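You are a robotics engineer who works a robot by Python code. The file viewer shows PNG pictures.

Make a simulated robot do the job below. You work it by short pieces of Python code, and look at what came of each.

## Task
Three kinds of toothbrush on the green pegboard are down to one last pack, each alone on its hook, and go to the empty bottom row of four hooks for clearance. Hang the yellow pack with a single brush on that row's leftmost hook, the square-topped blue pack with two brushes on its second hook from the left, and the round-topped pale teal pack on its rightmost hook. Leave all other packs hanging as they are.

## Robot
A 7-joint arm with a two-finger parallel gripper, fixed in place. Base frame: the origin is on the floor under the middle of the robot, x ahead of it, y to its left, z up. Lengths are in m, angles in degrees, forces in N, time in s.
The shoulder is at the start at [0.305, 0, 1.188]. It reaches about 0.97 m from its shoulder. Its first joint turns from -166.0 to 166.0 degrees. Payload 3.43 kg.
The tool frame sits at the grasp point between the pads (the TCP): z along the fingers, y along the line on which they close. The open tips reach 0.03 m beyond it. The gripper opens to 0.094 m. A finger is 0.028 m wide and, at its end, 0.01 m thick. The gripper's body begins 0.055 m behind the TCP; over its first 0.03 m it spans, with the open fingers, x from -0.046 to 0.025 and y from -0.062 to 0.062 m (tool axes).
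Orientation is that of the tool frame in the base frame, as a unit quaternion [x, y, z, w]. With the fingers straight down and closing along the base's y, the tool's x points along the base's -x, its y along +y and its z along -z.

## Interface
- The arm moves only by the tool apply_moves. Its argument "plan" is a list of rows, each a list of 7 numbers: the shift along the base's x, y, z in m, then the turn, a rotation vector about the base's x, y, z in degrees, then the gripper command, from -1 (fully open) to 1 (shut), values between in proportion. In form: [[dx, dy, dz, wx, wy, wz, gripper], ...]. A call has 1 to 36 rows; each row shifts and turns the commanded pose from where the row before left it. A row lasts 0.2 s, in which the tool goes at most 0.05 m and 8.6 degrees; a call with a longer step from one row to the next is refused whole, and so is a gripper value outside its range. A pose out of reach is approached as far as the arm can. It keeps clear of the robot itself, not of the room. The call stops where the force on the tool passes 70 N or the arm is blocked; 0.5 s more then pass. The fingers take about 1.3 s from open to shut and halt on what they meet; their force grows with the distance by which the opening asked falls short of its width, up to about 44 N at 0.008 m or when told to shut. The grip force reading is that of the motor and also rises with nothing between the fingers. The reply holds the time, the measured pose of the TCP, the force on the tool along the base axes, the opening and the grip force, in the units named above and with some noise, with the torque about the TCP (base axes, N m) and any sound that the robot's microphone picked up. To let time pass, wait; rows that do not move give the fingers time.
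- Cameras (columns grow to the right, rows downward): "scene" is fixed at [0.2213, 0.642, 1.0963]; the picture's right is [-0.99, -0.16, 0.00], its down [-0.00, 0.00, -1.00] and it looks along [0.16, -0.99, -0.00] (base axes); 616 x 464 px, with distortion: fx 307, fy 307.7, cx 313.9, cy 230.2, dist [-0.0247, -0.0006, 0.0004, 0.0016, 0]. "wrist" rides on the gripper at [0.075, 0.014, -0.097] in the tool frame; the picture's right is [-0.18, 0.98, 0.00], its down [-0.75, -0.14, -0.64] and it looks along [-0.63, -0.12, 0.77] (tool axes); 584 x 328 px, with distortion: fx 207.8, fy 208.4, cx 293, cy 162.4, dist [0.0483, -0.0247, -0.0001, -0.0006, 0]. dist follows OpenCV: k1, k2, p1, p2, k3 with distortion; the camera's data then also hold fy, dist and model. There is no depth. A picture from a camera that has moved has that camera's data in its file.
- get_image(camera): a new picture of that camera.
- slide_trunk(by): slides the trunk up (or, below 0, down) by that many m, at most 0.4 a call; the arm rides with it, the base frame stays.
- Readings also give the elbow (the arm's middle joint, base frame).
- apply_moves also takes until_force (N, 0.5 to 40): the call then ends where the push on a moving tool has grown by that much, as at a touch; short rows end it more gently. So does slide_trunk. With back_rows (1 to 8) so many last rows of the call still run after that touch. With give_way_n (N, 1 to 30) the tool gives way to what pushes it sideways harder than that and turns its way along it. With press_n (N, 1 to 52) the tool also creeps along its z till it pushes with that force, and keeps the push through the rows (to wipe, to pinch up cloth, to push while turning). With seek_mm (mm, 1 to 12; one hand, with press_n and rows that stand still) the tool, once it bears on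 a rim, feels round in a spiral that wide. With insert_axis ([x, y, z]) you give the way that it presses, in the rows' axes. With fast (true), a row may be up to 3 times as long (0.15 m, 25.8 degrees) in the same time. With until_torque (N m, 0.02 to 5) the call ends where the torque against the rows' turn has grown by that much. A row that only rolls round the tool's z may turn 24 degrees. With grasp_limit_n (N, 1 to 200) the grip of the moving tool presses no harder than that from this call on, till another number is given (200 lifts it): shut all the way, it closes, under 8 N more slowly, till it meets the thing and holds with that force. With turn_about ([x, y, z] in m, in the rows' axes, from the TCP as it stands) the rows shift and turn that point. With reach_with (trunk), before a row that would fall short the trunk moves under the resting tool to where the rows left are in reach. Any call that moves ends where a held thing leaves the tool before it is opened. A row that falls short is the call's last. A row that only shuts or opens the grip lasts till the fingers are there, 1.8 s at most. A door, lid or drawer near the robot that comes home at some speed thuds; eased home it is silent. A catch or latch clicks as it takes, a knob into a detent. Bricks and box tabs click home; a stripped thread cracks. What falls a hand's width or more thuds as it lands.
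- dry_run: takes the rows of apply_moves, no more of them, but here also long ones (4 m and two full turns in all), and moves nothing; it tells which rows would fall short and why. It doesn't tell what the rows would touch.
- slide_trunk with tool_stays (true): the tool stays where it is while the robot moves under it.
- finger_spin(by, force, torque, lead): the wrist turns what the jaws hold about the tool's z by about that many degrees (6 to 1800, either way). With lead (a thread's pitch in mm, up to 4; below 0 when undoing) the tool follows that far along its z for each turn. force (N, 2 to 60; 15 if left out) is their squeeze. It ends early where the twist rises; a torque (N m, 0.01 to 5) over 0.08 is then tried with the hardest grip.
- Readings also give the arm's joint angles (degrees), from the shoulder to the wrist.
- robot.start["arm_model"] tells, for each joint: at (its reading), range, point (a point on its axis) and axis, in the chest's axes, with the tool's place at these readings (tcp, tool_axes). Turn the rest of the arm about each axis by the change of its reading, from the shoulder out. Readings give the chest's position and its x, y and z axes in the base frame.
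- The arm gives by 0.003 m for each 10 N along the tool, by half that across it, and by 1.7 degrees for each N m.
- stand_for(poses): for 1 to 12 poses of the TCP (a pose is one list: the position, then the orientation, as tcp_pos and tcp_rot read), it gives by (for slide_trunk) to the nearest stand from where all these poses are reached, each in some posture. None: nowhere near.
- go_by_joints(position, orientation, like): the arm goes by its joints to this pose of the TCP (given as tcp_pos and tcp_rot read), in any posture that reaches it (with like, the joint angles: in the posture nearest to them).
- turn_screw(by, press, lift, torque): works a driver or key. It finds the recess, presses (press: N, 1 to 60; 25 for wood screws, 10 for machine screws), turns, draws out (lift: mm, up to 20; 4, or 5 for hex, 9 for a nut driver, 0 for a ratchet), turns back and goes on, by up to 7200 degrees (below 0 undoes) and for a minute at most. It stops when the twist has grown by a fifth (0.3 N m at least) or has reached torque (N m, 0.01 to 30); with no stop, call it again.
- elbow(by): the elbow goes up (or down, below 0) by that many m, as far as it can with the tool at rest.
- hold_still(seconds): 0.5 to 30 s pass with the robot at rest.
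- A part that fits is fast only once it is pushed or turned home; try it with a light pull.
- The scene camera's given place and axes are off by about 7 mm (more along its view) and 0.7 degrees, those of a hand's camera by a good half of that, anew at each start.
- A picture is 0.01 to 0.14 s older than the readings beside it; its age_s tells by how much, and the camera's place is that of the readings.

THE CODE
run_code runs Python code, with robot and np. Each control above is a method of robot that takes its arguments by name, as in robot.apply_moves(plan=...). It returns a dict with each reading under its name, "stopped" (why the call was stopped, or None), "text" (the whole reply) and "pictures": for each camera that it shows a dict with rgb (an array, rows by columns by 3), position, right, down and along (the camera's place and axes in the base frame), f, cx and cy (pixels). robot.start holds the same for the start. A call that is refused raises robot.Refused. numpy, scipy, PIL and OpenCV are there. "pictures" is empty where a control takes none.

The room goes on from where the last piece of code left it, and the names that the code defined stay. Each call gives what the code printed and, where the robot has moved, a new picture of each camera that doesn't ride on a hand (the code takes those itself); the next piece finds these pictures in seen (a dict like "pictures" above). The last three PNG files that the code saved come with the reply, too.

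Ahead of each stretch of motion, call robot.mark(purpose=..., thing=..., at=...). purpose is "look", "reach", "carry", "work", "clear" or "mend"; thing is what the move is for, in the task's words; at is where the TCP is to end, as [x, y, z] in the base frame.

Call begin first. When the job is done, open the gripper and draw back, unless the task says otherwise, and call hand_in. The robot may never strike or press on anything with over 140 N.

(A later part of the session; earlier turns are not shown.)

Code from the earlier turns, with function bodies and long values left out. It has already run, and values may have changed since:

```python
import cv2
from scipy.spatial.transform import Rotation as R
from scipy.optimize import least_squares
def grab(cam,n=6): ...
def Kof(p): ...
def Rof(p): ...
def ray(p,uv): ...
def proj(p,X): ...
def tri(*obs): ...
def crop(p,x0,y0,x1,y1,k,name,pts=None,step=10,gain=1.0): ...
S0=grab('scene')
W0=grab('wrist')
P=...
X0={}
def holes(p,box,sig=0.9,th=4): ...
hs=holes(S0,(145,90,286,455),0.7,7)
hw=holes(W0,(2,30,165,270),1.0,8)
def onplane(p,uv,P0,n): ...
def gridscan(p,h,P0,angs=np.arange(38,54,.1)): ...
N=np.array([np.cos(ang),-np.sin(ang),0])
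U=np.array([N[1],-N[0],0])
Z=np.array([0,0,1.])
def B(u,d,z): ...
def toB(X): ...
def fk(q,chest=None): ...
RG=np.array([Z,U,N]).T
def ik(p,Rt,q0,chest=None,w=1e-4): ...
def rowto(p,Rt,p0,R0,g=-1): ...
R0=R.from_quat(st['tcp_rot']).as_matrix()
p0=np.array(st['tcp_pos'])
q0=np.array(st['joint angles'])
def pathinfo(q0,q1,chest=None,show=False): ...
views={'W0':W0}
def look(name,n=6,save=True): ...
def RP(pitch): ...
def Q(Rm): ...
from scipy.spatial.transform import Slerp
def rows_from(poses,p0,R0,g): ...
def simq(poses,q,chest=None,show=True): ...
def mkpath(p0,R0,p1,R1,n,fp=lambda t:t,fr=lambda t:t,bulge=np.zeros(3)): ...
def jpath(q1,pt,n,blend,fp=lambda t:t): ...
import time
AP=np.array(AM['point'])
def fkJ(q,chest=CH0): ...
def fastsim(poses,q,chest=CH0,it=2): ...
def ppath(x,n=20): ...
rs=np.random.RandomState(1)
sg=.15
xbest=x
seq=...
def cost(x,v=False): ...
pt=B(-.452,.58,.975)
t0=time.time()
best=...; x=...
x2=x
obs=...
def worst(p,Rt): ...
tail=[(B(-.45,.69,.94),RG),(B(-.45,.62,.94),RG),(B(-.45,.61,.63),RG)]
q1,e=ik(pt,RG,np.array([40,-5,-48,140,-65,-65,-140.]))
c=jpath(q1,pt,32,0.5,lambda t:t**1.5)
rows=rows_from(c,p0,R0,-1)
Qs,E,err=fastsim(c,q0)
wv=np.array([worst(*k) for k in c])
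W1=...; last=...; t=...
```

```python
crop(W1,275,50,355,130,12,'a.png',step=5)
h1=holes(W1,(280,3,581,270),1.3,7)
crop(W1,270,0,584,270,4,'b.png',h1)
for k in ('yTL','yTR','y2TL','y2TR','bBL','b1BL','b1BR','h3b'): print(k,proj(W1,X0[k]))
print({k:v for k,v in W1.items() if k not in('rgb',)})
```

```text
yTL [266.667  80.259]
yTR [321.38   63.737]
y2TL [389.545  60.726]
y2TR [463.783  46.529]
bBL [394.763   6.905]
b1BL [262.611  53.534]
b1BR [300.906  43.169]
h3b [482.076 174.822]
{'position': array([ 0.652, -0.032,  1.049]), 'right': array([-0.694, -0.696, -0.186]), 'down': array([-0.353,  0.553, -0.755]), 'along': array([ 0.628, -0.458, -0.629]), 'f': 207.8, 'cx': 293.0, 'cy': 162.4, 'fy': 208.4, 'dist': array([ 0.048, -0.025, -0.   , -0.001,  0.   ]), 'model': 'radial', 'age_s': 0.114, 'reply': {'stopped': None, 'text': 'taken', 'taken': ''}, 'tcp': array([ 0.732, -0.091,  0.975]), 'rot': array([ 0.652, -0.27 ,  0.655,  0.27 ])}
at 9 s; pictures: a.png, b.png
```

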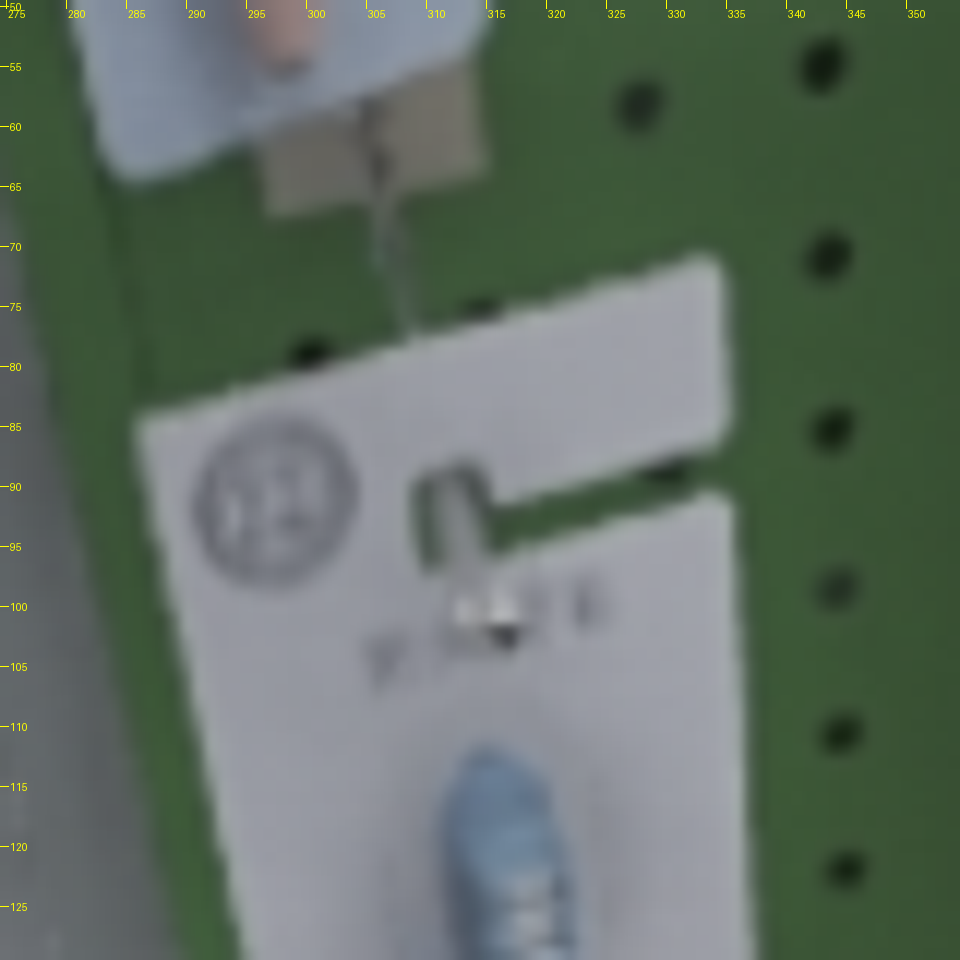

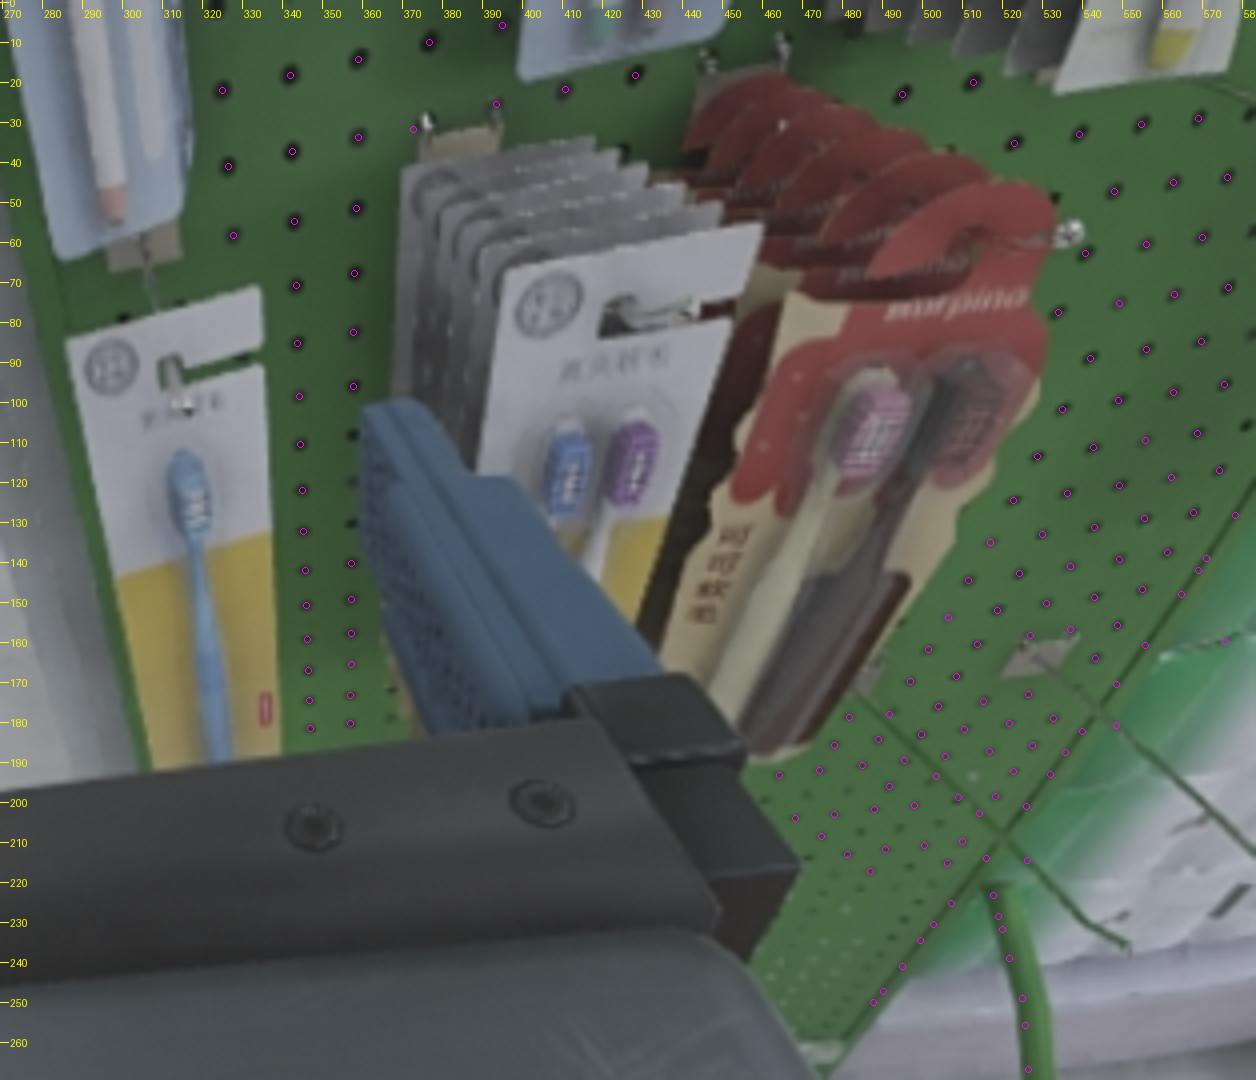

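```python
np.set_printoptions(precision=4)
def backB(p,h,d=0.82): return np.array([toB(onplane(p,q,B(0,d,0),N)) for q in np.atleast_2d(h)])
def pnp_grid(p,h,seed_uv,seed_ij,tol=0.22):
    # pose of camera in grid units from seeds, then grown over all holes; grid X=col,Y=depth,Z=row
    K=Kof(p);D=np.array(p['dist'])
    ob=np.array([[i,0,j] for i,j in seed_ij],float);im=np.array(seed_uv,float)
    hn=cv2.undistortPoints(np.array(h,float)[:,None],K,D)[:,0]
    H=cv2.findHomography(cv2.undistortPoints(im[:,None],K,D)[:,0],ob[:,[0,2]])[0]
    for it in range(8):
        g=cv2.perspectiveTransform(hn[:,None],H)[:,0];ij=np.round(g)
        ok=(np.abs(g-ij).max(1)<tol)&(ij[:,0]>=0)&(ij[:,0]<=21)
        H=np.linalg.inv(cv2.findHomography(ij[ok],hn[ok],cv2.RANSAC,.8/p['f'])[0])
    e=np.linalg.norm(cv2.perspectiveTransform(ij[:,None],np.linalg.inv(H))[:,0]-hn,axis=1)*p['f'];ok&=e<.8
    return h[ok],ij[ok],H
def phase(p,h,d=.82):
    X=backB(p,h,d);ps=np.arange(.021,.028,.00002)
    cu=np.exp(2j*np.pi*X[:,0][None]/ps[:,None]).mean(1);cz=np.exp(2j*np.pi*X[:,2][None]/ps[:,None]).mean(1)
    i=abs(cu).argmax();j=abs(cz).argmax()
    f=lambda X:np.c_[X[:,0]/ps[i]-np.angle(cu[i])/2/np.pi,X[:,2]/ps[j]-np.angle(cz[j])/2/np.pi]
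    print('pitch',ps[i],ps[j],abs(cu[i]),abs(cz[j]));return f,X
anch={'S0':(S0,hs,{'h1':(153.8,360.7),'h2':(212.3,348.3),'h3':(254.6,339.3),'h4':(276,335),'m1':(154.3,265),'m4':(250,260.7),'m5':(282,258.7),'c0':(149.8,371)}),
'W0':(W0,hw,{'h4':(35.5,44),'h3':(70,61.5),'m2':(86,155.5)}),'W1':(W1,h1,{'h4':(529,163.5),'m1':(305,60)})}
ph={}
for k,(p,h,a) in anch.items():
    f,X=phase(p,h);ph[k]=(f,X)
    for n,uv in a.items(): print(k,n,backB(p,uv)[0],f(backB(p,uv))[0])
```

```text
pitch 0.02399999999999988 0.024059999999999877 0.5847163030126179 0.9201979912370869
S0 h1 [-0.4558  0.82    0.6658] [-19.492  27.377]
S0 h2 [-0.2622  0.82    0.6647] [-11.4234  27.3312]
S0 h3 [-0.0946  0.82    0.6634] [-4.4407 27.2784]
S0 h4 [0.0014 0.82   0.6615] [-0.4396 27.1986]
S0 m1 [-0.4518  0.82    0.9804] [-19.3246  40.4536]
S0 m4 [-0.113  0.82   0.975] [-5.2089 40.2299]
S0 m5 [0.0306 0.82   0.975 ] [ 0.7771 40.2282]
S0 c0 [-0.4682  0.82    0.6347] [-20.006  26.087]
pitch 0.023559999999999897 0.023579999999999896 0.9865197644716165 0.936343019061177
W0 h4 [-0.0013  0.82    0.663 ] [-0.3977 28.2392]
W0 h3 [-0.0953  0.82    0.6629] [-4.3882 28.2336]
W0 m2 [-0.3325  0.82    0.9681] [-14.4531  41.1774]
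pitch 0.022339999999999947 0.022179999999999953 0.9303048853582541 0.7792886307757273
W1 h4 [-0.011   0.82    0.6797] [-0.4225 30.3491]
W1 m1 [-0.4367  0.82    0.9636] [-19.4748  43.1493]
at 9 s; pictures: none, as the robot has not moved
```

```python
PITCH=.025
offs={'S0':(20,-28),'W0':(20,-29),'W1':(20,-31)}
GO={}
for k,(p,h,a) in anch.items():
    f,X=ph[k];g=f(X)+offs[k];ij=np.round(g);ok=np.abs(g-ij).max(1)<.2
    GO[k]=pnp_grid(p,h,h[ok],ij[ok]);print(k,len(h),len(GO[k][0]))
    for n,uv in a.items(): print('  ',n,cv2.perspectiveTransform(cv2.undistortPoints(np.array([[uv]],float),Kof(p),np.array(p['dist'])),GO[k][2])[0,0])
views['S0']=S0
def corrected(p,x):
    q=dict(p);Rc=Rof(p);u,s,vt=np.linalg.svd(Rc);Rc=u@vt
    Rn=Rc@R.from_rotvec(x[3:6]).as_matrix();q['position']=p['position']+Rc@x[:3]
    q['right'],q['down'],q['along']=Rn.T;return q
def boardR(b): return R.from_rotvec(Z*b[3]).as_matrix()@np.array([U,N,Z]).T
def G2X(g,b=None):
    b=BD if b is None else b
    return B(*b[:3])+np.array(g)@boardR(b).T
def X2G(X): return (np.array(X)-B(*BD[:3]))@boardR(BD)
def bundle(freepitch=False,v=True):
    global BD,HE,SC,CV
    names=list(GO);wn=[n for n in names if n[0]=='W']
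    def cams(x):
        out={}
        for n in names:
            out[n]=corrected(views[n],x[11:17]) if n[0]=='S' else corrected(corrected(views[n],x[5:11]),x[17+6*wn.index(n):23+6*wn.index(n)])
        return out
    def f(x):
        cs=cams(x);r=[]
        for n in names:
            h,ij,_=GO[n];X=G2X(np.c_[ij[:,0],0*ij[:,0],ij[:,1]]*x[4],x[:4]);r.append((proj(cs[n],X)-h).ravel()/.3)
        r+=[[(x[4]-.025)/(1e-3 if freepitch else 1e-6)],x[5:8]/.003,x[8:11]/np.radians(.4),x[11:14]/.008,x[14:17]/np.radians(.7),(x[17:].reshape(-1,6)/np.r_[[.0003]*3,[np.radians(.08)]*3]).ravel()]
        return np.concatenate(r)
    r=least_squares(f,np.r_[-.46,.86,.67,0,.025,np.zeros(12+6*len(wn))],x_scale=1e-3)
    x=r.x;sd=np.sqrt(np.diag(np.linalg.inv(r.jac.T@r.jac)));BD=x[:4];HE=x[5:11];SC=x[11:17];CV=cams(x)
    if v:
        print('board',x[:3],np.degrees(x[3]).round(2),x[4].round(5),'sd',sd[:3]*1e3,np.degrees(sd[3]).round(2),sd[4].round(5));print('HE',HE[:3]*1e3,np.degrees(HE[3:]),'sd',sd[5:8]*1e3,np.degrees(sd[8:11]));print('SC',SC[:3]*1e3,np.degrees(SC[3:]))
        for n in names:
            h,ij,_=GO[n];X=G2X(np.c_[ij[:,0],0*ij[:,0],ij[:,1]]*x[4]);print(n,len(h),'rms',np.sqrt(((proj(CV[n],X)-h)**2).mean()).round(2),'' if n[0]=='S' else (x[17+6*wn.index(n):23+6*wn.index(n)]*np.r_[[1e3]*3,[57.3]*3]).round(2))
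bundle(True);bundle()
P1={'yTL':(285.5,84.3),'yTR':(334.7,70.2),'y2TL':(395,66.7),'y2TR':(460.3,55),'bBL':(399.3,19.7)}
for k,(a,b) in P.items():
    o=[(CV['S0'],a),(CV['W0'],b)]+([(CV['W1'],P1[k])] if k in P1 else [])
    X0[k],e=tri(*o);print(k,toB(X0[k]),X2G(X0[k]),e)
for k,o in {'ytip':[('W0',(149.8,130.7)),('W1',(315.2,100.7))],'yhole':[('W0',(148.7,142.7)),('W1',(312.3,92.3)),('S0',(162,272))],'h3tip':[('W0',(69,7)),('S0',(277,352.5)),('W1',(550,235.3))],'y2tip':[('W0',(94,101)),('W1',(440.5,77))]}.items():
    X,e=tri(*[(CV[n],uv) for n,uv in o]);print(k,toB(X),X2G(X),e)
```

```text
S0 558 557
   h1 [ 0.4835 -0.6769]
   h2 [ 8.5218 -0.6627]
   h3 [15.4994 -0.6635]
   h4 [19.5071 -0.7137]
   m1 [ 0.4824 12.3507]
   m4 [14.5272 12.2691]
   m5 [20.5056 12.3273]
   c0 [-0.0113 -1.9695]
W0 97 90
   h4 [19.5856 -0.7572]
   h3 [15.5709 -0.74  ]
   m2 [ 5.536 12.18 ]
W1 153 120
   h4 [19.5933 -0.6693]
   m1 [ 0.5028 12.1855]
board [-0.453   0.8587  0.6458] 0.11 0.02503 sd [1.0667 2.2666 2.4515] 0.1 6e-05
HE [-1.2428  2.2991 -2.4373] [-0.392  -0.364  -0.0067] sd [0.7029 0.6744 2.7676] [0.0698 0.0707 0.084 ]
SC [-6.9316 13.358   0.9356] [-0.028   0.4665 -0.8398]
S0 557 rms 0.1 
W0 90 rms 0.12 [-0.01  0.01 -0.02 -0.05  0.   -0.02]
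W1 120 rms 0.13 [-0.    0.01 -0.01  0.03 -0.02  0.02]
board [-0.4531  0.8583  0.6464] 0.11 0.025 sd [1.0522 1.9681 1.9374] 0.1 0.0
HE [-1.4027  2.2107 -2.5053] [-0.3881 -0.3545 -0.0098] sd [0.5853 0.6385 2.7626] [0.0692 0.0668 0.0837]
SC [-7.2998 13.2018  1.5898] [-0.0279  0.4672 -0.8397]
S0 557 rms 0.1 
W0 90 rms 0.12 [-0.02  0.02  0.02 -0.05  0.01 -0.02]
W1 120 rms 0.13 [ 0.    0.01 -0.05  0.03 -0.02  0.02]
yTL [-0.4665  0.7249  0.964 ] [-0.0137 -0.1334  0.3176] [ 0.  -0.7 -0.1  0.3  0.   0.4]
yTR [-0.4084  0.7363  0.9652] [ 0.0445 -0.122   0.3187] [ 0.1 -0.1 -0.6 -0.1 -0.3  0.2]
yBL [-0.468   0.7325  0.7296] [-0.0152 -0.1258  0.0831] [ 0.4 -0.   0.4  0.2]
yBR [-0.4099  0.7502  0.7281] [ 0.0429 -0.1081  0.0817] [-0.  0. -0. -0.]
y2TL [-0.3524  0.7058  0.9665] [ 0.1004 -0.1526  0.3201] [ 0.2 -0.5 -0.4 -0.1 -0.2  0.2]
y2TR [-0.2915  0.7066  0.9652] [ 0.1613 -0.152   0.3188] [-0.3  0.2 -0.1 -0.2 -0.  -0.1]
y2BL [-0.3496  0.7201  0.7304] [ 0.1032 -0.1383  0.084 ] [ 0.4 -0.1  0.3  0.2]
y2BR [-0.2894  0.7201  0.7297] [ 0.1634 -0.1385  0.0833] [ 0.1 -0.   0.1  0.1]
bBL [-0.3187  0.7966  0.9896] [ 0.1342 -0.0619  0.3432] [ 0.6  0.1  0.2  0.  -0.1 -0.1]
bBR [-0.2611  0.795   0.991 ] [ 0.1918 -0.0636  0.3446] [ 0.1 -0.   0.   0. ]
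b1BL [-0.4657  0.7433  0.982 ] [-0.0129 -0.115   0.3356] [ 0.2 -0.   0.1  0.1]
b1BR [-0.426   0.7702  0.9793] [ 0.0269 -0.0881  0.3328] [-0.1  0.  -0.  -0. ]
h1tip [-0.4356  0.69    0.6288] [ 0.0171 -0.1683 -0.0176] [-0.1  0.  -0.1 -0.1]
h2tip [-0.2367  0.6804  0.6348] [ 0.216  -0.1783 -0.0117] [ 0.7 -0.2  0.4  0.2]
h3tip [-0.0614  0.6796  0.6347] [ 0.3914 -0.1794 -0.0117] [ 0.1 -0.1  0.1  0. ]
h3b [-0.0657  0.8572  0.6307] [ 0.3874 -0.0018 -0.0157] [ 0.2 -0.1  0.1  0.1]
h4b [0.0349 0.858  0.6293] [ 0.4879 -0.0012 -0.0171] [ 0.2 -0.1  0.1  0.1]
ytip [-0.4359  0.6787  0.9591] [ 0.0168 -0.1796  0.3127] [-0.2  0.  -0.1  0.1]
yhole [-0.4373  0.7296  0.9472] [ 0.0155 -0.1287  0.3007] [-0.1  0.3 -0.2  0.2  0.6 -0.1]
h3tip [-0.0595  0.6834  0.6316] [ 0.3933 -0.1757 -0.0148] [0.1 0.8 0.1 0.3 0.4 0.1]
y2tip [-0.3328  0.6593  0.968 ] [ 0.1199 -0.1992  0.3215] [0.4 0.6 0.3 0.1]
at 9 s; pictures: none, as the robot has not moved
```

```python
def RT(yaw=0,pitch=0,roll=0):
    # yaw + = fingers to the left, pitch + = fingers up, roll + = clockwise seen from the robot
    return R.from_rotvec(Z*np.radians(yaw)).as_matrix()@R.from_rotvec(N*np.radians(roll)).as_matrix()@RP(pitch)
def gcmd(w): return float(np.clip(1-2*w/.0942,-1,1))
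cmd={'p':pt.copy(),'R':RG.copy(),'g':-1.0}
def ease(t): return t*t*(3-2*t)
def seg(p1,R1,n,pa=None,Ra=None,e=True):
    pa=cmd['p'] if pa is None else pa;Ra=cmd['R'] if Ra is None else Ra
    f=(lambda t:.5*t+.5*ease(t)) if e else (lambda t:t)
    return mkpath(np.array(pa),Ra,np.array(p1),R1,n,f,f)
def run(poses,g=None,check=True,**kw):
    global last
    g=cmd['g'] if g is None else g
    rows=rows_from(poses,cmd['p'],cmd['R'],g)
    if check:
        t=robot.dry_run(plan=rows)['text']
        if 'every' not in t: raise RuntimeError(t)
    last=robot.apply_moves(plan=rows,**kw)
    cmd['g']=rows[-1][6]
    if last['stopped'] is None: cmd['p'],cmd['R']=np.array(poses[-1][0]),poses[-1][1]
    else: cmd['p'],cmd['R']=np.array(last['tcp_pos']),R.from_quat(last['tcp_rot']).as_matrix()
    rep();return last
def rep():
    Rm=R.from_quat(last['tcp_rot']).as_matrix()
    known=('clock','tcp_pos','tcp_rot','ft_force','ft_torque','finger_gap','finger_force','joint angles','elbow','trunk travel left (down, up)','chest position','chest axes','text','pictures','stopped',"joints allow a turn about the tool's z of")
    print('t',last['clock'],'stop',last['stopped'],'tcpB',toB(last['tcp_pos']),'err mm',(toB(np.array(last['tcp_pos'])-cmd['p'])*1e3).round(1),'rot err',toB(np.degrees(R.from_matrix(Rm@cmd['R'].T).as_rotvec())).round(2))
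    print('  F',toB(last['ft_force']).round(1),'gap',last['finger_gap'],last['finger_force'],'q',last['joint angles'],'el',toB(last['elbow']).round(3),'trunk',last['trunk travel left (down, up)'],{k:v for k,v in last.items() if k not in known})
def mark(pu,th,p): robot.mark(purpose=pu,thing=th,at=[round(float(v),4) for v in p])
YEL='yellow pack with a single brush'
Ry=RT(11);cy=B(-.4378,.733,.916);pg=cy-.010*Ry[:,2]
mark('reach',YEL,pg)
run(seg(pg-.045*Ry[:,2],Ry,7),g=gcmd(.080))
W2=look('W2')
```

```text
t 10.6 stop None tcpB [-0.4262  0.6791  0.9174] err mm [1.1 0.1 1.4] rot err [-0.   -0.   -0.05]
  F [0.  0.1 0.6] gap 0.0802 0.1 q [60.9, -12.1, -42.6, 126.9, -31.5, -29.5, -160.4] el [-0.258  0.168  0.788] trunk [-0.303, 0.187] {}
at 11 s; pictures: scene, w.png
```

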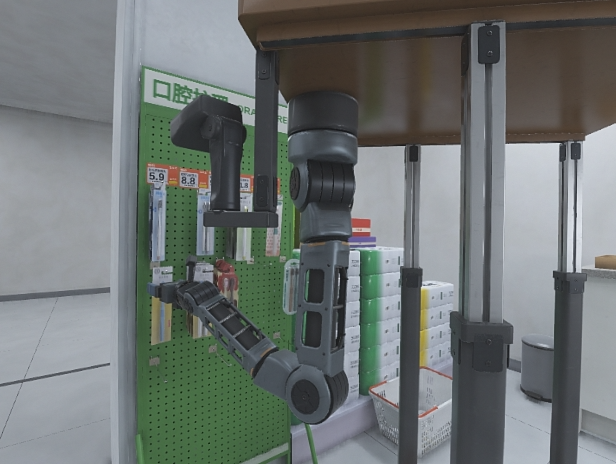

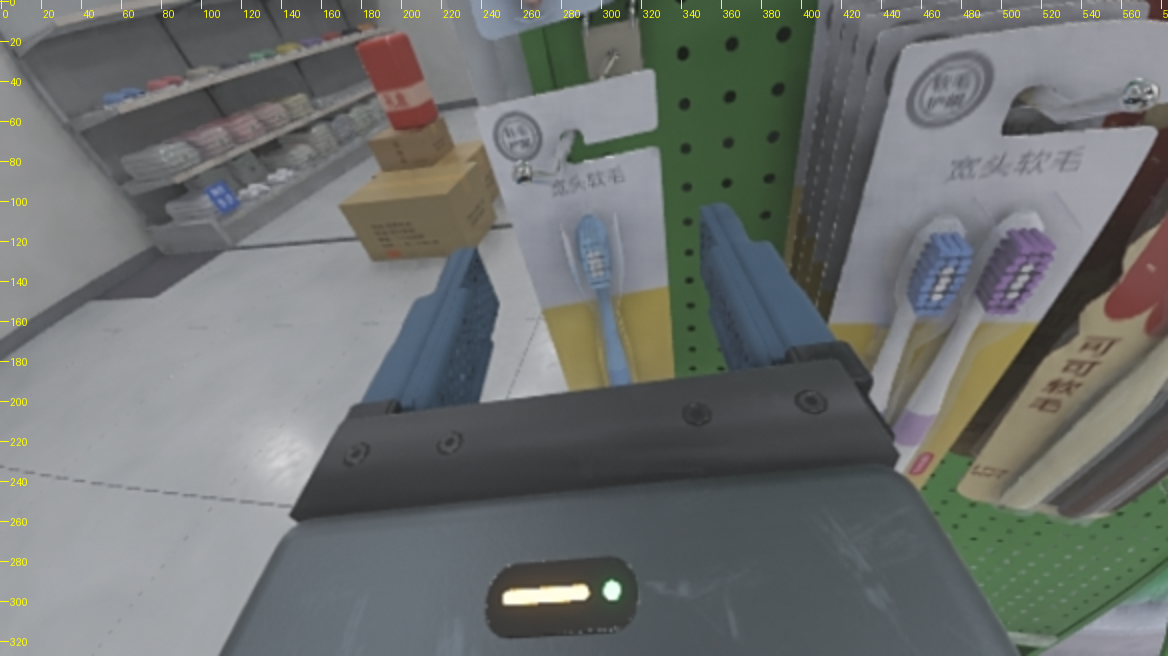

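```python
def addgrid(name,sig=1.3,th=7,box=(3,3,581,325),tol=.2):
    p=views[name];h=holes(p,box,sig,th);c=corrected(p,HE)
    nb=boardR(BD)[:,1];g=np.array([X2G(onplane(c,q,G2X([0,0,0]),nb)) for q in h])[:,[0,2]]/PITCH
    ij=np.round(g);e=np.linalg.norm(proj(c,G2X(np.c_[ij[:,0],0*ij[:,0],ij[:,1]]*PITCH))-h,axis=1)
    ok=(np.abs(g-ij).max(1)<tol)&(ij[:,0]>=0)&(ij[:,0]<=21)&(e<2.0)&(ij[:,1]>-12)
    if ok.sum()>=12: GO[name]=pnp_grid(p,h[ok],h[ok],ij[ok])
    else: GO[name]=(h[ok],ij[ok],None)
    print(name,'holes',len(h),ok.sum(),len(GO[name][0]))
addgrid('W2');bundle()
crop(W2,230,10,340,110,10,'a.png',step=5)
crop(W2,484,25,584,85,12,'b.png',step=5)
S2=grab('scene');crop(S2,140,245,230,325,10,'c.png',[proj(CV['S0'],W2['position']),proj(CV['S0'],W2['tcp'])],gain=1.5)
```

```text
W2 holes 48 38 37
board [-0.4525  0.8557  0.649 ] 0.11 0.025 sd [0.9683 1.617  1.6292] 0.09 0.0
HE [-0.6939  2.2079 -6.2147] [-0.3481 -0.3856  0.0272] sd [0.5015 0.6049 2.3249] [0.0602 0.0631 0.0715]
SC [-5.4227 10.6732 -0.1617] [-0.0275  0.4731 -0.8396]
S0 557 rms 0.1 
W0 90 rms 0.12 [-0.    0.    0.1  -0.07  0.06 -0.05]
W1 120 rms 0.13 [-0.42 -0.19 -0.12 -0.   -0.01 -0.03]
W2 37 rms 0.15 [ 0.41  0.21 -0.04  0.05 -0.06  0.08]
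at 11 s; pictures: a.png, b.png, c.png
```

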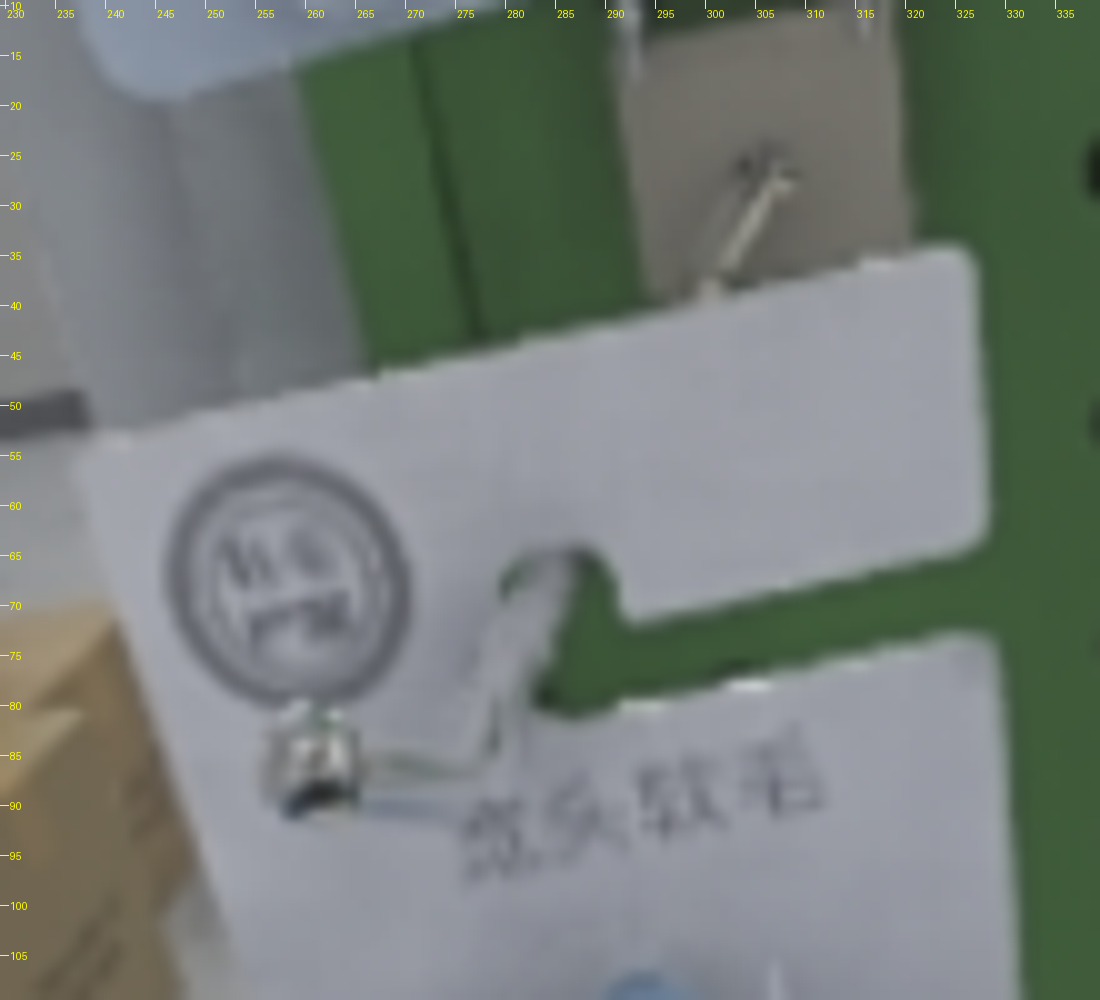

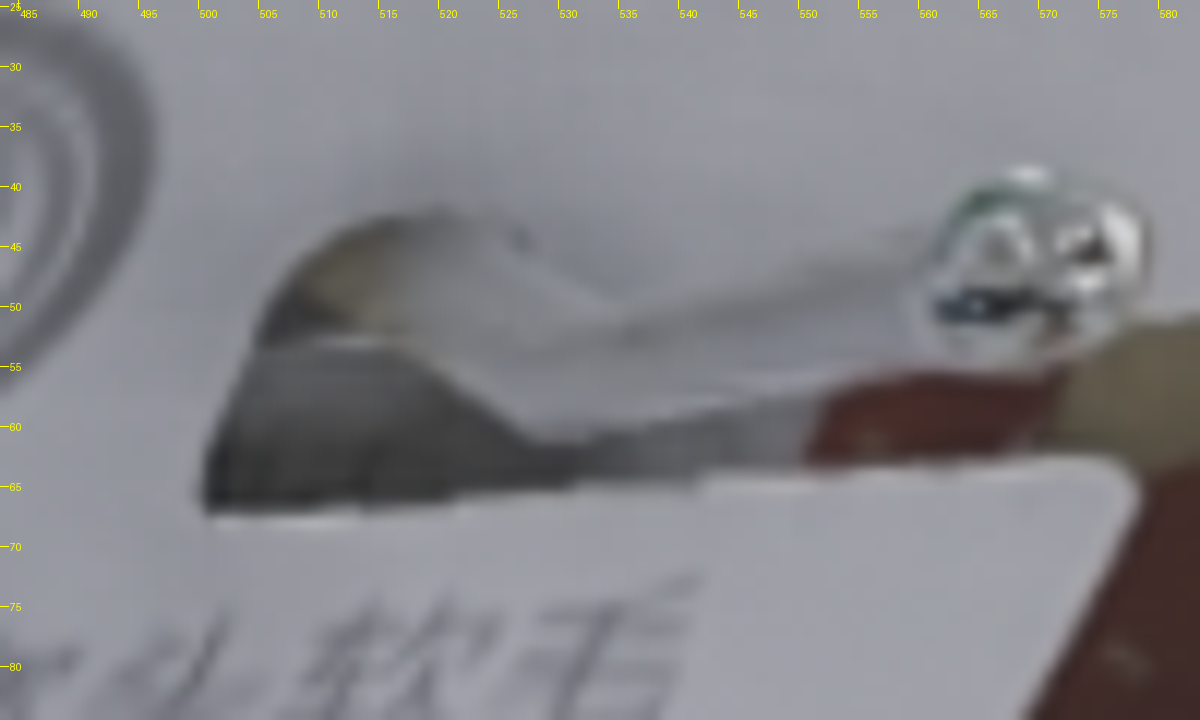

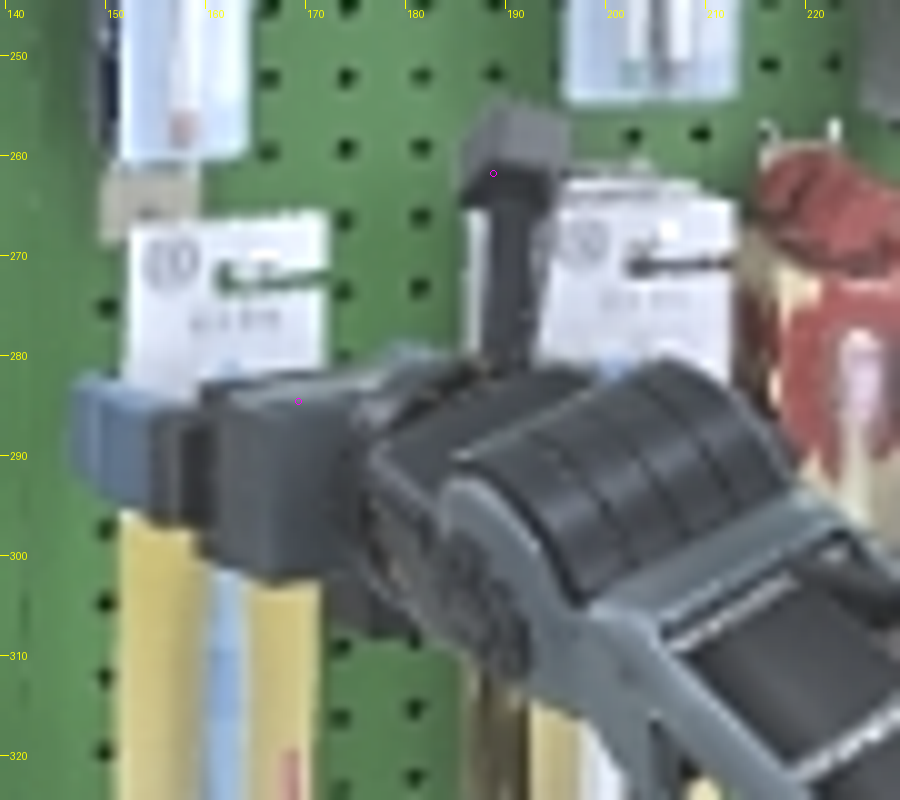

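```python
def T3(**o):
    X,e=tri(*[(CV[n],uv) for n,uv in o.items()]);print('  ',toB(X),e);return X
print('tip');ytip=T3(W0=(149.8,130.7),W1=(315.2,100.7),W2=(260.8,85.3))
print('y2tip');y2tip=T3(W0=(94,101),W1=(440.5,77),W2=(569.3,46.8))
print('TL');yTL=T3(W0=(158.5,150.8),W1=(285.5,84.3),W2=(235.6,53.7))
print('TR');yTR=T3(W0=(131.3,143.6),W1=(334.7,70.2),W2=(326.9,33.3))
print('logo');ylogo=T3(W0=(155.5,146.5),W1=(297.3,91.3),W2=(258.3,67.7))
print('holetop');yht=T3(W1=(311.7,88),W2=(285,64.2))
base=onplane(CV['W2'],(306,26.5),G2X([0,-.003,0]),N);print('base',toB(base),X2G(base))
nn=np.cross(ytip-base,Z);nn/=np.linalg.norm(nn)
for uv in [(278,88.5),(284,67)]: print('wire',toB(onplane(CV['W2'],uv,base,nn)))
b2=G2X([5.5*.025,-.003,X2G(base)[2]]);nn=np.cross(y2tip-b2,Z);nn/=np.linalg.norm(nn)
for uv in [(531,56),(518,47.5),(545,52.5)]: print('wire2',toB(onplane(CV['W2'],uv,b2,nn)))
print('width',np.linalg.norm(yTR-yTL),'yaw',np.degrees(np.arctan2((yTR-yTL)@N,(yTR-yTL)@U)))
print('yellow edge');a=T3(W1=(298.3,143.7),W2=(271.3,154),W0=(174.3,132));b=T3(W1=(337,131.5),W2=(333.3,143),W0=(150.7,126.3))
print('width',np.linalg.norm(b-a),'yaw',np.degrees(np.arctan2((b-a)@N,(b-a)@U)))
nc=RT(12,3)[:,2]
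for uv in [(285,64.2),(279.3,69),(291.3,70),(287.5,81.3),(310,68),(311,76.3)]: print(toB(onplane(CV['W2'],uv,(yTL+yTR)/2,nc)))
```

```text
tip
   [-0.4352  0.6774  0.9602] [-0.   0.1  0.   0.7  0.  -0.3]
y2tip
   [-0.3256  0.6695  0.9635] [-1.3  2.2 -1.5  1.6  0.6 -0.2]
TL
   [-0.4658  0.7221  0.9665] [-0.1  0.2  0.1  0.4 -0.  -0.2]
TR
   [-0.4072  0.7364  0.9663] [-0.6  0.2 -0.1  0.6 -0.1 -0.2]
logo
   [-0.4538  0.724   0.9555] [-0.3  0.2  0.   0.  -0.1  0.1]
holetop
   [-0.4364  0.7302  0.9537] [-0.   0.1  0.  -0.1]
base [-0.4397  0.8527  0.9555] [ 0.0127 -0.003   0.3065]
wire [-0.4358  0.7027  0.948 ]
wire [-0.4365  0.7267  0.9529]
wire2 [-0.3245  0.6871  0.9549]
wire2 [-0.3239  0.6978  0.9551]
wire2 [-0.3249  0.6802  0.9583]
width 0.06036107276958354 yaw 13.718602538184724
yellow edge
   [-0.4658  0.7253  0.8788] [ 0.3  0.4 -0.2  0.1 -0.6  0.8]
   [-0.4086  0.739   0.8793] [-0.1  0.8 -0.1 -0.4 -0.5 -0.1]
width 0.058835566361324095 yaw 13.49779832425074
[-0.4363  0.7299  0.9537]
[-0.4408  0.7291  0.9514]
[-0.4329  0.7309  0.9492]
[-0.4371  0.7304  0.942 ]
[-0.4201  0.7337  0.9479]
[-0.4202  0.734   0.9422]
at 11 s; pictures: none, as the robot has not moved
```

```python
Ry=RT(12.5);cy=B(-.4374,.731,.916);pg=cy-.010*Ry[:,2]
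mark('reach',YEL,pg)
c=seg(pg,Ry,5)
run(c+[c[-1]],g=[cmd['g']]*5+[1.0],grasp_limit_n=8)
W3=look('W3')
```

```text
t 13.6 stop None tcpB [-0.4344  0.7212  0.9174] err mm [ 0.9 -0.1  1.4] rot err [-0.06 -0.22 -0.01]
  F [0.3 0.7 0. ] gap 0.0614 10.9 q [60.9, -4.2, -43.5, 121.5, -30.2, -31.4, -156.7] el [-0.245  0.222  0.783] trunk [-0.303, 0.187] {}
at 14 s; pictures: scene, w.png
```

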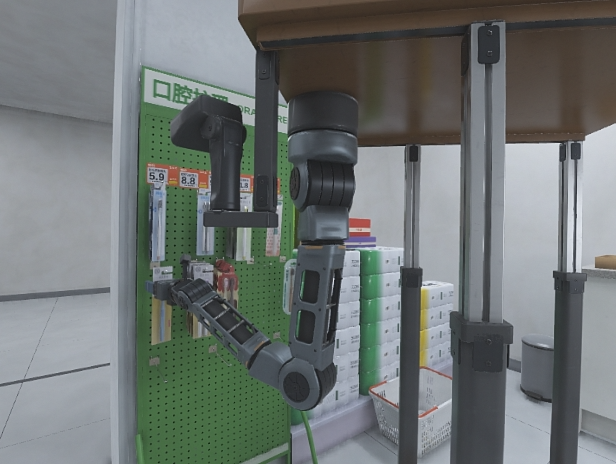

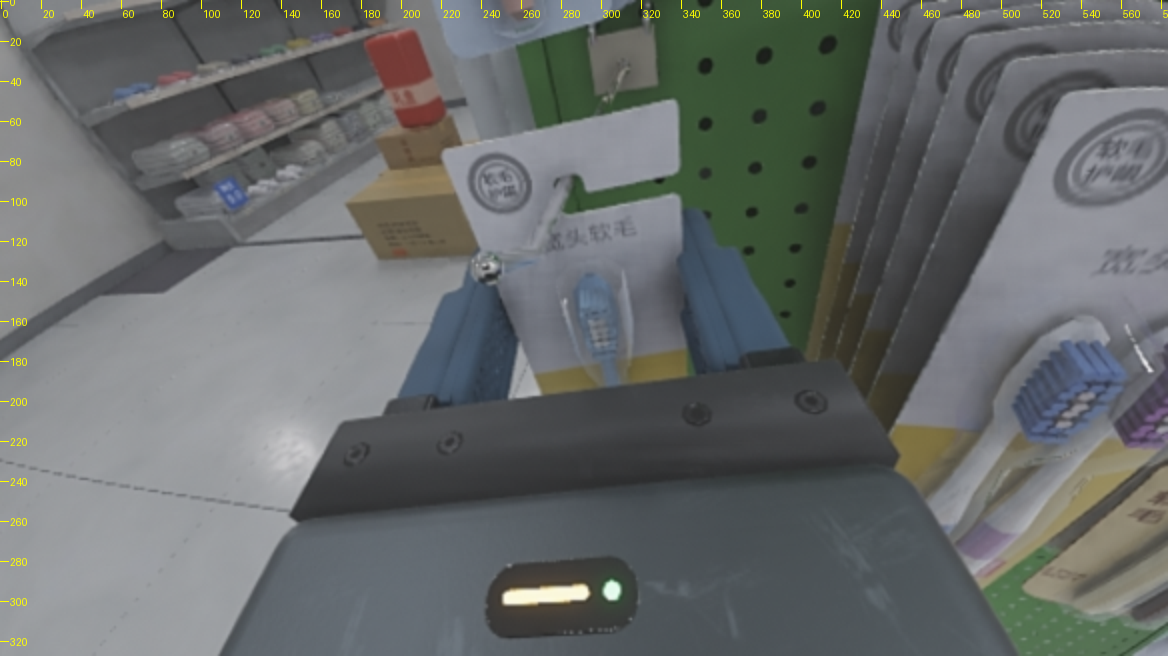

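```python
addgrid('W3',1.7);bundle()
crop(W3,215,25,350,160,8,'a.png',step=5)
```

```text
W3 holes 19 15 15
board [-0.4525  0.8555  0.649 ] 0.11 0.025 sd [0.9408 1.5206 1.5494] 0.08 0.0
HE [-0.7188  2.1474 -6.5333] [-0.3204 -0.3748  0.0122] sd [0.4798 0.5857 2.2167] [0.0578 0.0627 0.0681]
SC [-5.3155 10.6492 -0.3368] [-0.0275  0.4724 -0.8396]
S0 557 rms 0.1 
W0 90 rms 0.12 [-0.01  0.    0.11 -0.08  0.06 -0.05]
W1 120 rms 0.13 [-0.4  -0.07 -0.02 -0.04 -0.02 -0.01]
W2 37 rms 0.15 [ 0.41  0.34  0.07  0.02 -0.08  0.09]
W3 15 rms 0.11 [-0.02 -0.25 -0.23  0.09  0.03 -0.03]
at 14 s; pictures: a.png
```

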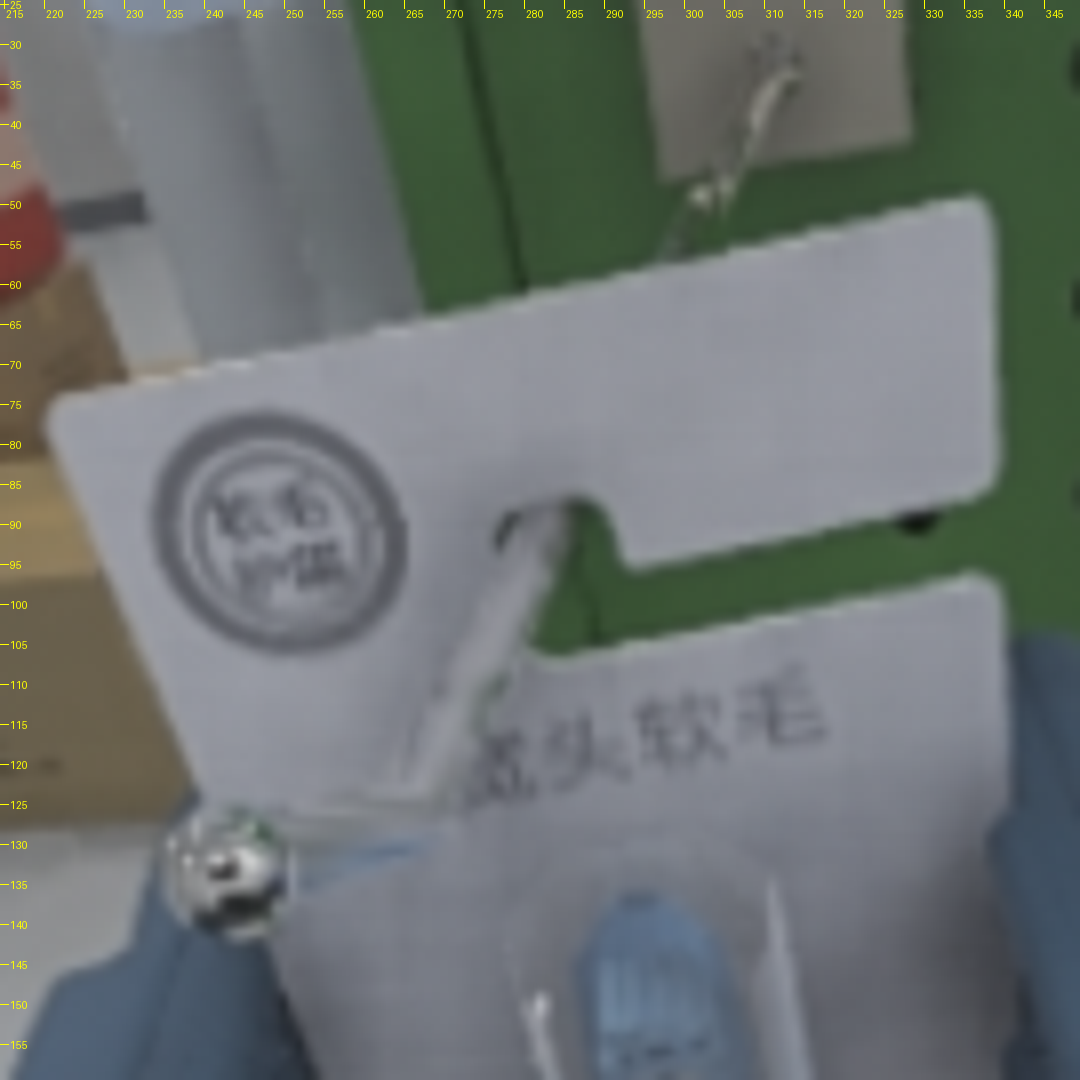

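```python
print('tip');ytip=T3(W0=(149.8,130.7),W1=(315.2,100.7),W2=(260.8,85.3),W3=(242.8,133.3))
print('ball d',16.5/208*(ytip-CV['W3']['position'])@CV['W3']['along'])
print('bend');ybend=T3(W2=(278,88.5),W3=(267,127.5))
base=onplane(CV['W3'],(311.3,33),G2X([0,-.003,0]),N);print('base',toB(base),X2G(base))
nn=np.cross(ytip-base,Z);nn/=np.linalg.norm(nn)
for uv in [(267,127.5),(282,90),(274,109),(299.5,56)]: print('wire',toB(onplane(CV['W3'],uv,base,nn)))
print('TL');yTL=T3(W0=(158.5,150.8),W1=(285.5,84.3),W2=(235.6,53.7),W3=(218.3,74.3))
print('TR');yTR=T3(W0=(131.3,143.6),W1=(334.7,70.2),W2=(326.9,33.3),W3=(338.6,48.3))
yTL=T3(W0=(158.5,150.8),W1=(285.5,84.3),W2=(235.6,53.7));yTR=T3(W0=(131.3,143.6),W1=(334.7,70.2),W2=(326.9,33.3))
nc=RT(13.5,2.5)[:,2]
for uv in [(218.3,74.3),(338.6,48.3),(283,86.3),(276,92),(292,93),(286.5,106.3),(284.7,96.3)]: print(toB(onplane(CV['W3'],uv,(yTL+yTR)/2,nc)))
```

```text
tip
   [-0.4348  0.6761  0.9604] [-0.1 -0.3  0.5  1.  -0.1  0.2 -0.1 -0.5]
ball d 0.005457876383503804
bend
   [-0.4326  0.6908  0.9529] [-1.7 -0.5  1.2  0.4]
base [-0.4397  0.8525  0.955 ] [ 0.0127 -0.003   0.306 ]
wire [-0.4353  0.6953  0.9503]
wire [-0.4362  0.7268  0.9533]
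wire [-0.4357  0.7087  0.9519]
wire [-0.4378  0.7836  0.9541]
TL
   [-0.4657  0.7215  0.9665] [-0.1  0.1  0.1  0.5 -0.1  0.1  0.  -0.3]
TR
   [-0.4071  0.7364  0.9664] [-0.7  0.3 -0.1  0.4 -0.  -0.4 -0.1  0.3]
   [-0.4658  0.7218  0.9666] [-0.1  0.2  0.1  0.4 -0.  -0.2]
   [-0.4072  0.7361  0.9663] [-0.6  0.2 -0.1  0.6 -0.1 -0.2]
[-0.4661  0.7219  0.9663]
[-0.4071  0.736   0.9666]
[-0.4362  0.7296  0.9541]
[-0.4405  0.7287  0.9518]
[-0.4323  0.7307  0.9496]
[-0.4369  0.73    0.9425]
[-0.4365  0.7298  0.9485]
at 14 s; pictures: none, as the robot has not moved
```

```python
def meas(): return np.array(last['tcp_pos']),R.from_quat(last['tcp_rot']).as_matrix()
pm,Rm=meas();HT=Rm.T@(B(-.4365,.7298,.9484)-pm);print('hole in tool',HT)
bias=B(.0009,0,.0013)
def hp(b,Rt): return (B(*b)-Rt@HT-bias,Rt)
def chain(wps):
    out=[];pa,Ra=cmd['p'],cmd['R']
    for (p,Rt),n in wps:
        out+=seg(p,Rt,n,pa,Ra,e=False);pa,Ra=p,Rt
    return out
for k,uv in (('h1',(165.3,380.7)),('h2',(230,364.2)),('h3',(277,352.5)),('h4',(299.3,347.3))): print(k,backB(CV['S0'],uv,.6765))
c=chain([(hp((-.4363,.728,.9520),RT(12)),1),(hp((-.4354,.695,.9518),RT(1.5)),7),(hp((-.4349,.6765,.9603),RT(0)),5),(hp((-.4348,.666,.9625),RT(0)),2)])
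mark('carry',YEL,hp((-.437,.73,.626),RG)[0])
run(c,until_force=4)
W4=look('W4')
```

```text
hole in tool [ 0.031  -0.0001  0.0088]
h1 [[-0.4368  0.6765  0.6363]]
h2 [[-0.2389  0.6765  0.6377]]
h3 [[-0.0615  0.6765  0.6374]]
h4 [[0.0358 0.6765 0.6356]]
t 17.0 stop None tcpB [-0.4347  0.6565  0.9312] err mm [ 0.9 -0.7  1. ] rot err [-0.07 -0.03 -0.05]
  F [-0.1 -0.4 -0.3] gap 0.0613 11.1 q [60.6, -11.0, -51.9, 127.2, -59.9, -42.0, -138.5] el [-0.259  0.175  0.789] trunk [-0.303, 0.187] {}
at 17 s; pictures: scene, w.png
```

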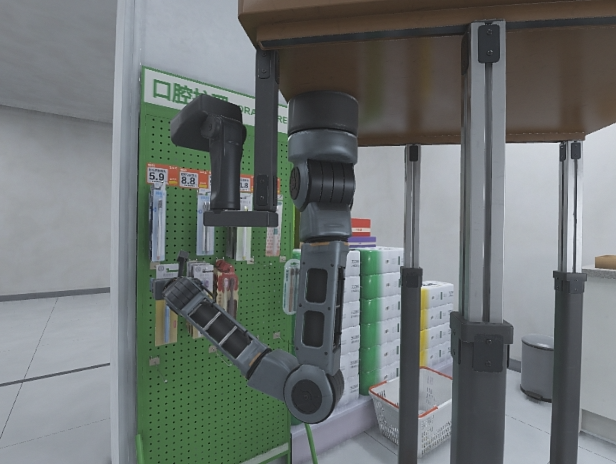

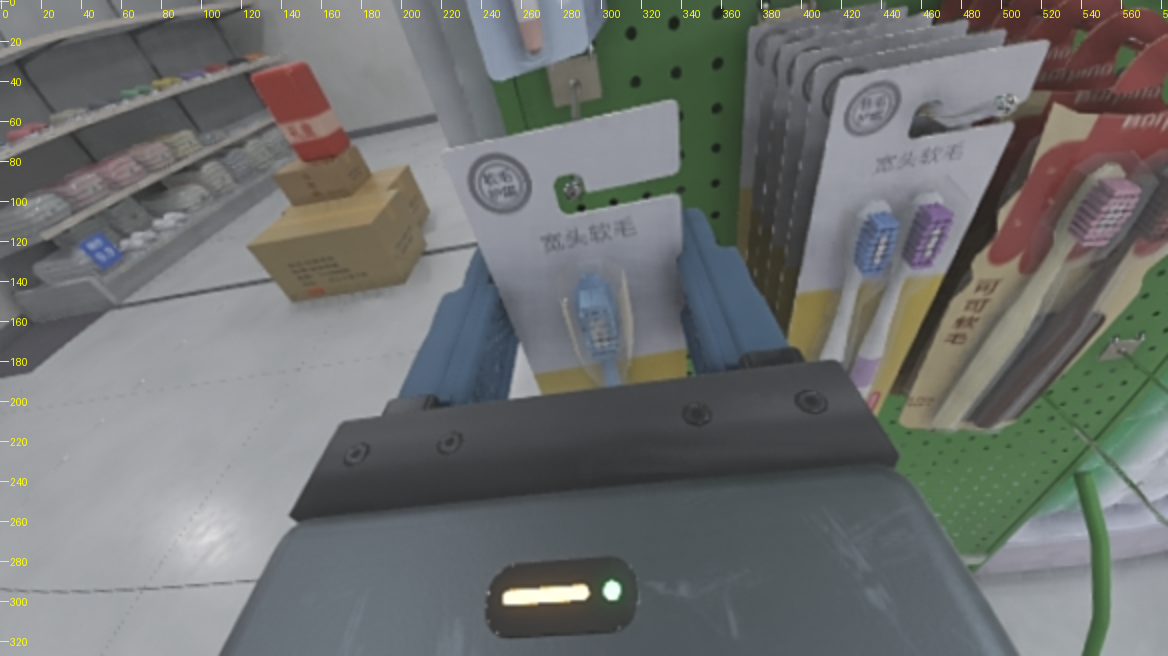

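```python
from math import comb
def bez(ctrl,n,Ra=None,Rb=None,fr=None):
    Ra=cmd['R'] if Ra is None else Ra;Rb=Ra if Rb is None else Rb
    C=np.array([cmd['p']]+list(ctrl));m=len(C)-1;t=np.linspace(0,1,400)
    Pp=sum(comb(m,i)*((1-t)**(m-i)*t**i)[:,None]*C[i] for i in range(m+1))
    s=np.r_[0,np.cumsum(np.linalg.norm(np.diff(Pp,axis=0),axis=1))];s/=s[-1];sl=Slerp([0,1],R.from_matrix([Ra,Rb]));out=[]
    for k in np.linspace(0,1,n+1)[1:]:
        e=min(1,.25*k+.75*ease(k));out.append((np.array([np.interp(e,s,Pp[:,j]) for j in range(3)]),sl(np.clip(fr(e) if fr else e,0,1)).as_matrix()))
    return out
addgrid('W4',1.4)
c=bez([hp((-.435,.615,.965),RG)[0],hp((-.436,.61,.88),RG)[0],hp((-.4365,.62,.68),RG)[0],hp((-.4365,.642,.648),RG)[0]],15)
print(toB(np.array([p for p,_ in c])))
t=robot.dry_run(plan=rows_from(c+[hp((-.437,.74,.622),RG)],cmd['p'],cmd['R'],1))['text'];print(t)
if 'every' in t:
    run(c);W5=look('W5');crop(W5,235,15,345,125,9,'a.png',step=5)
```

```text
W4 holes 60 43 42
[[-0.4356  0.6484  0.9295]
 [-0.4358  0.6354  0.9228]
 [-0.436   0.6244  0.9066]
 [-0.4362  0.6174  0.884 ]
 [-0.4363  0.6132  0.8574]
 [-0.4365  0.611   0.8283]
 [-0.4367  0.6103  0.7978]
 [-0.4368  0.6109  0.7668]
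 [-0.437   0.6124  0.7364]
 [-0.4371  0.6147  0.7073]
 [-0.4372  0.6176  0.6805]
 [-0.4372  0.6211  0.657 ]
 [-0.4373  0.6251  0.6377]
 [-0.4373  0.6293  0.6236]
 [-0.4373  0.6332  0.6157]]
every row is in reach
t 20.3 stop None tcpB [-0.4371  0.6346  0.6175] err mm [0.2 1.4 1.8] rot err [ 0.   -0.    0.13]
  F [-0.5 -0.2  0.3] gap 0.0613 10.9 q [44.3, -9.7, -35.3, 76.6, -121.0, -42.6, -57.6] el [-0.238  0.181  0.786] trunk [-0.303, 0.187] {}
at 20 s; pictures: scene, w.png, a.png
```

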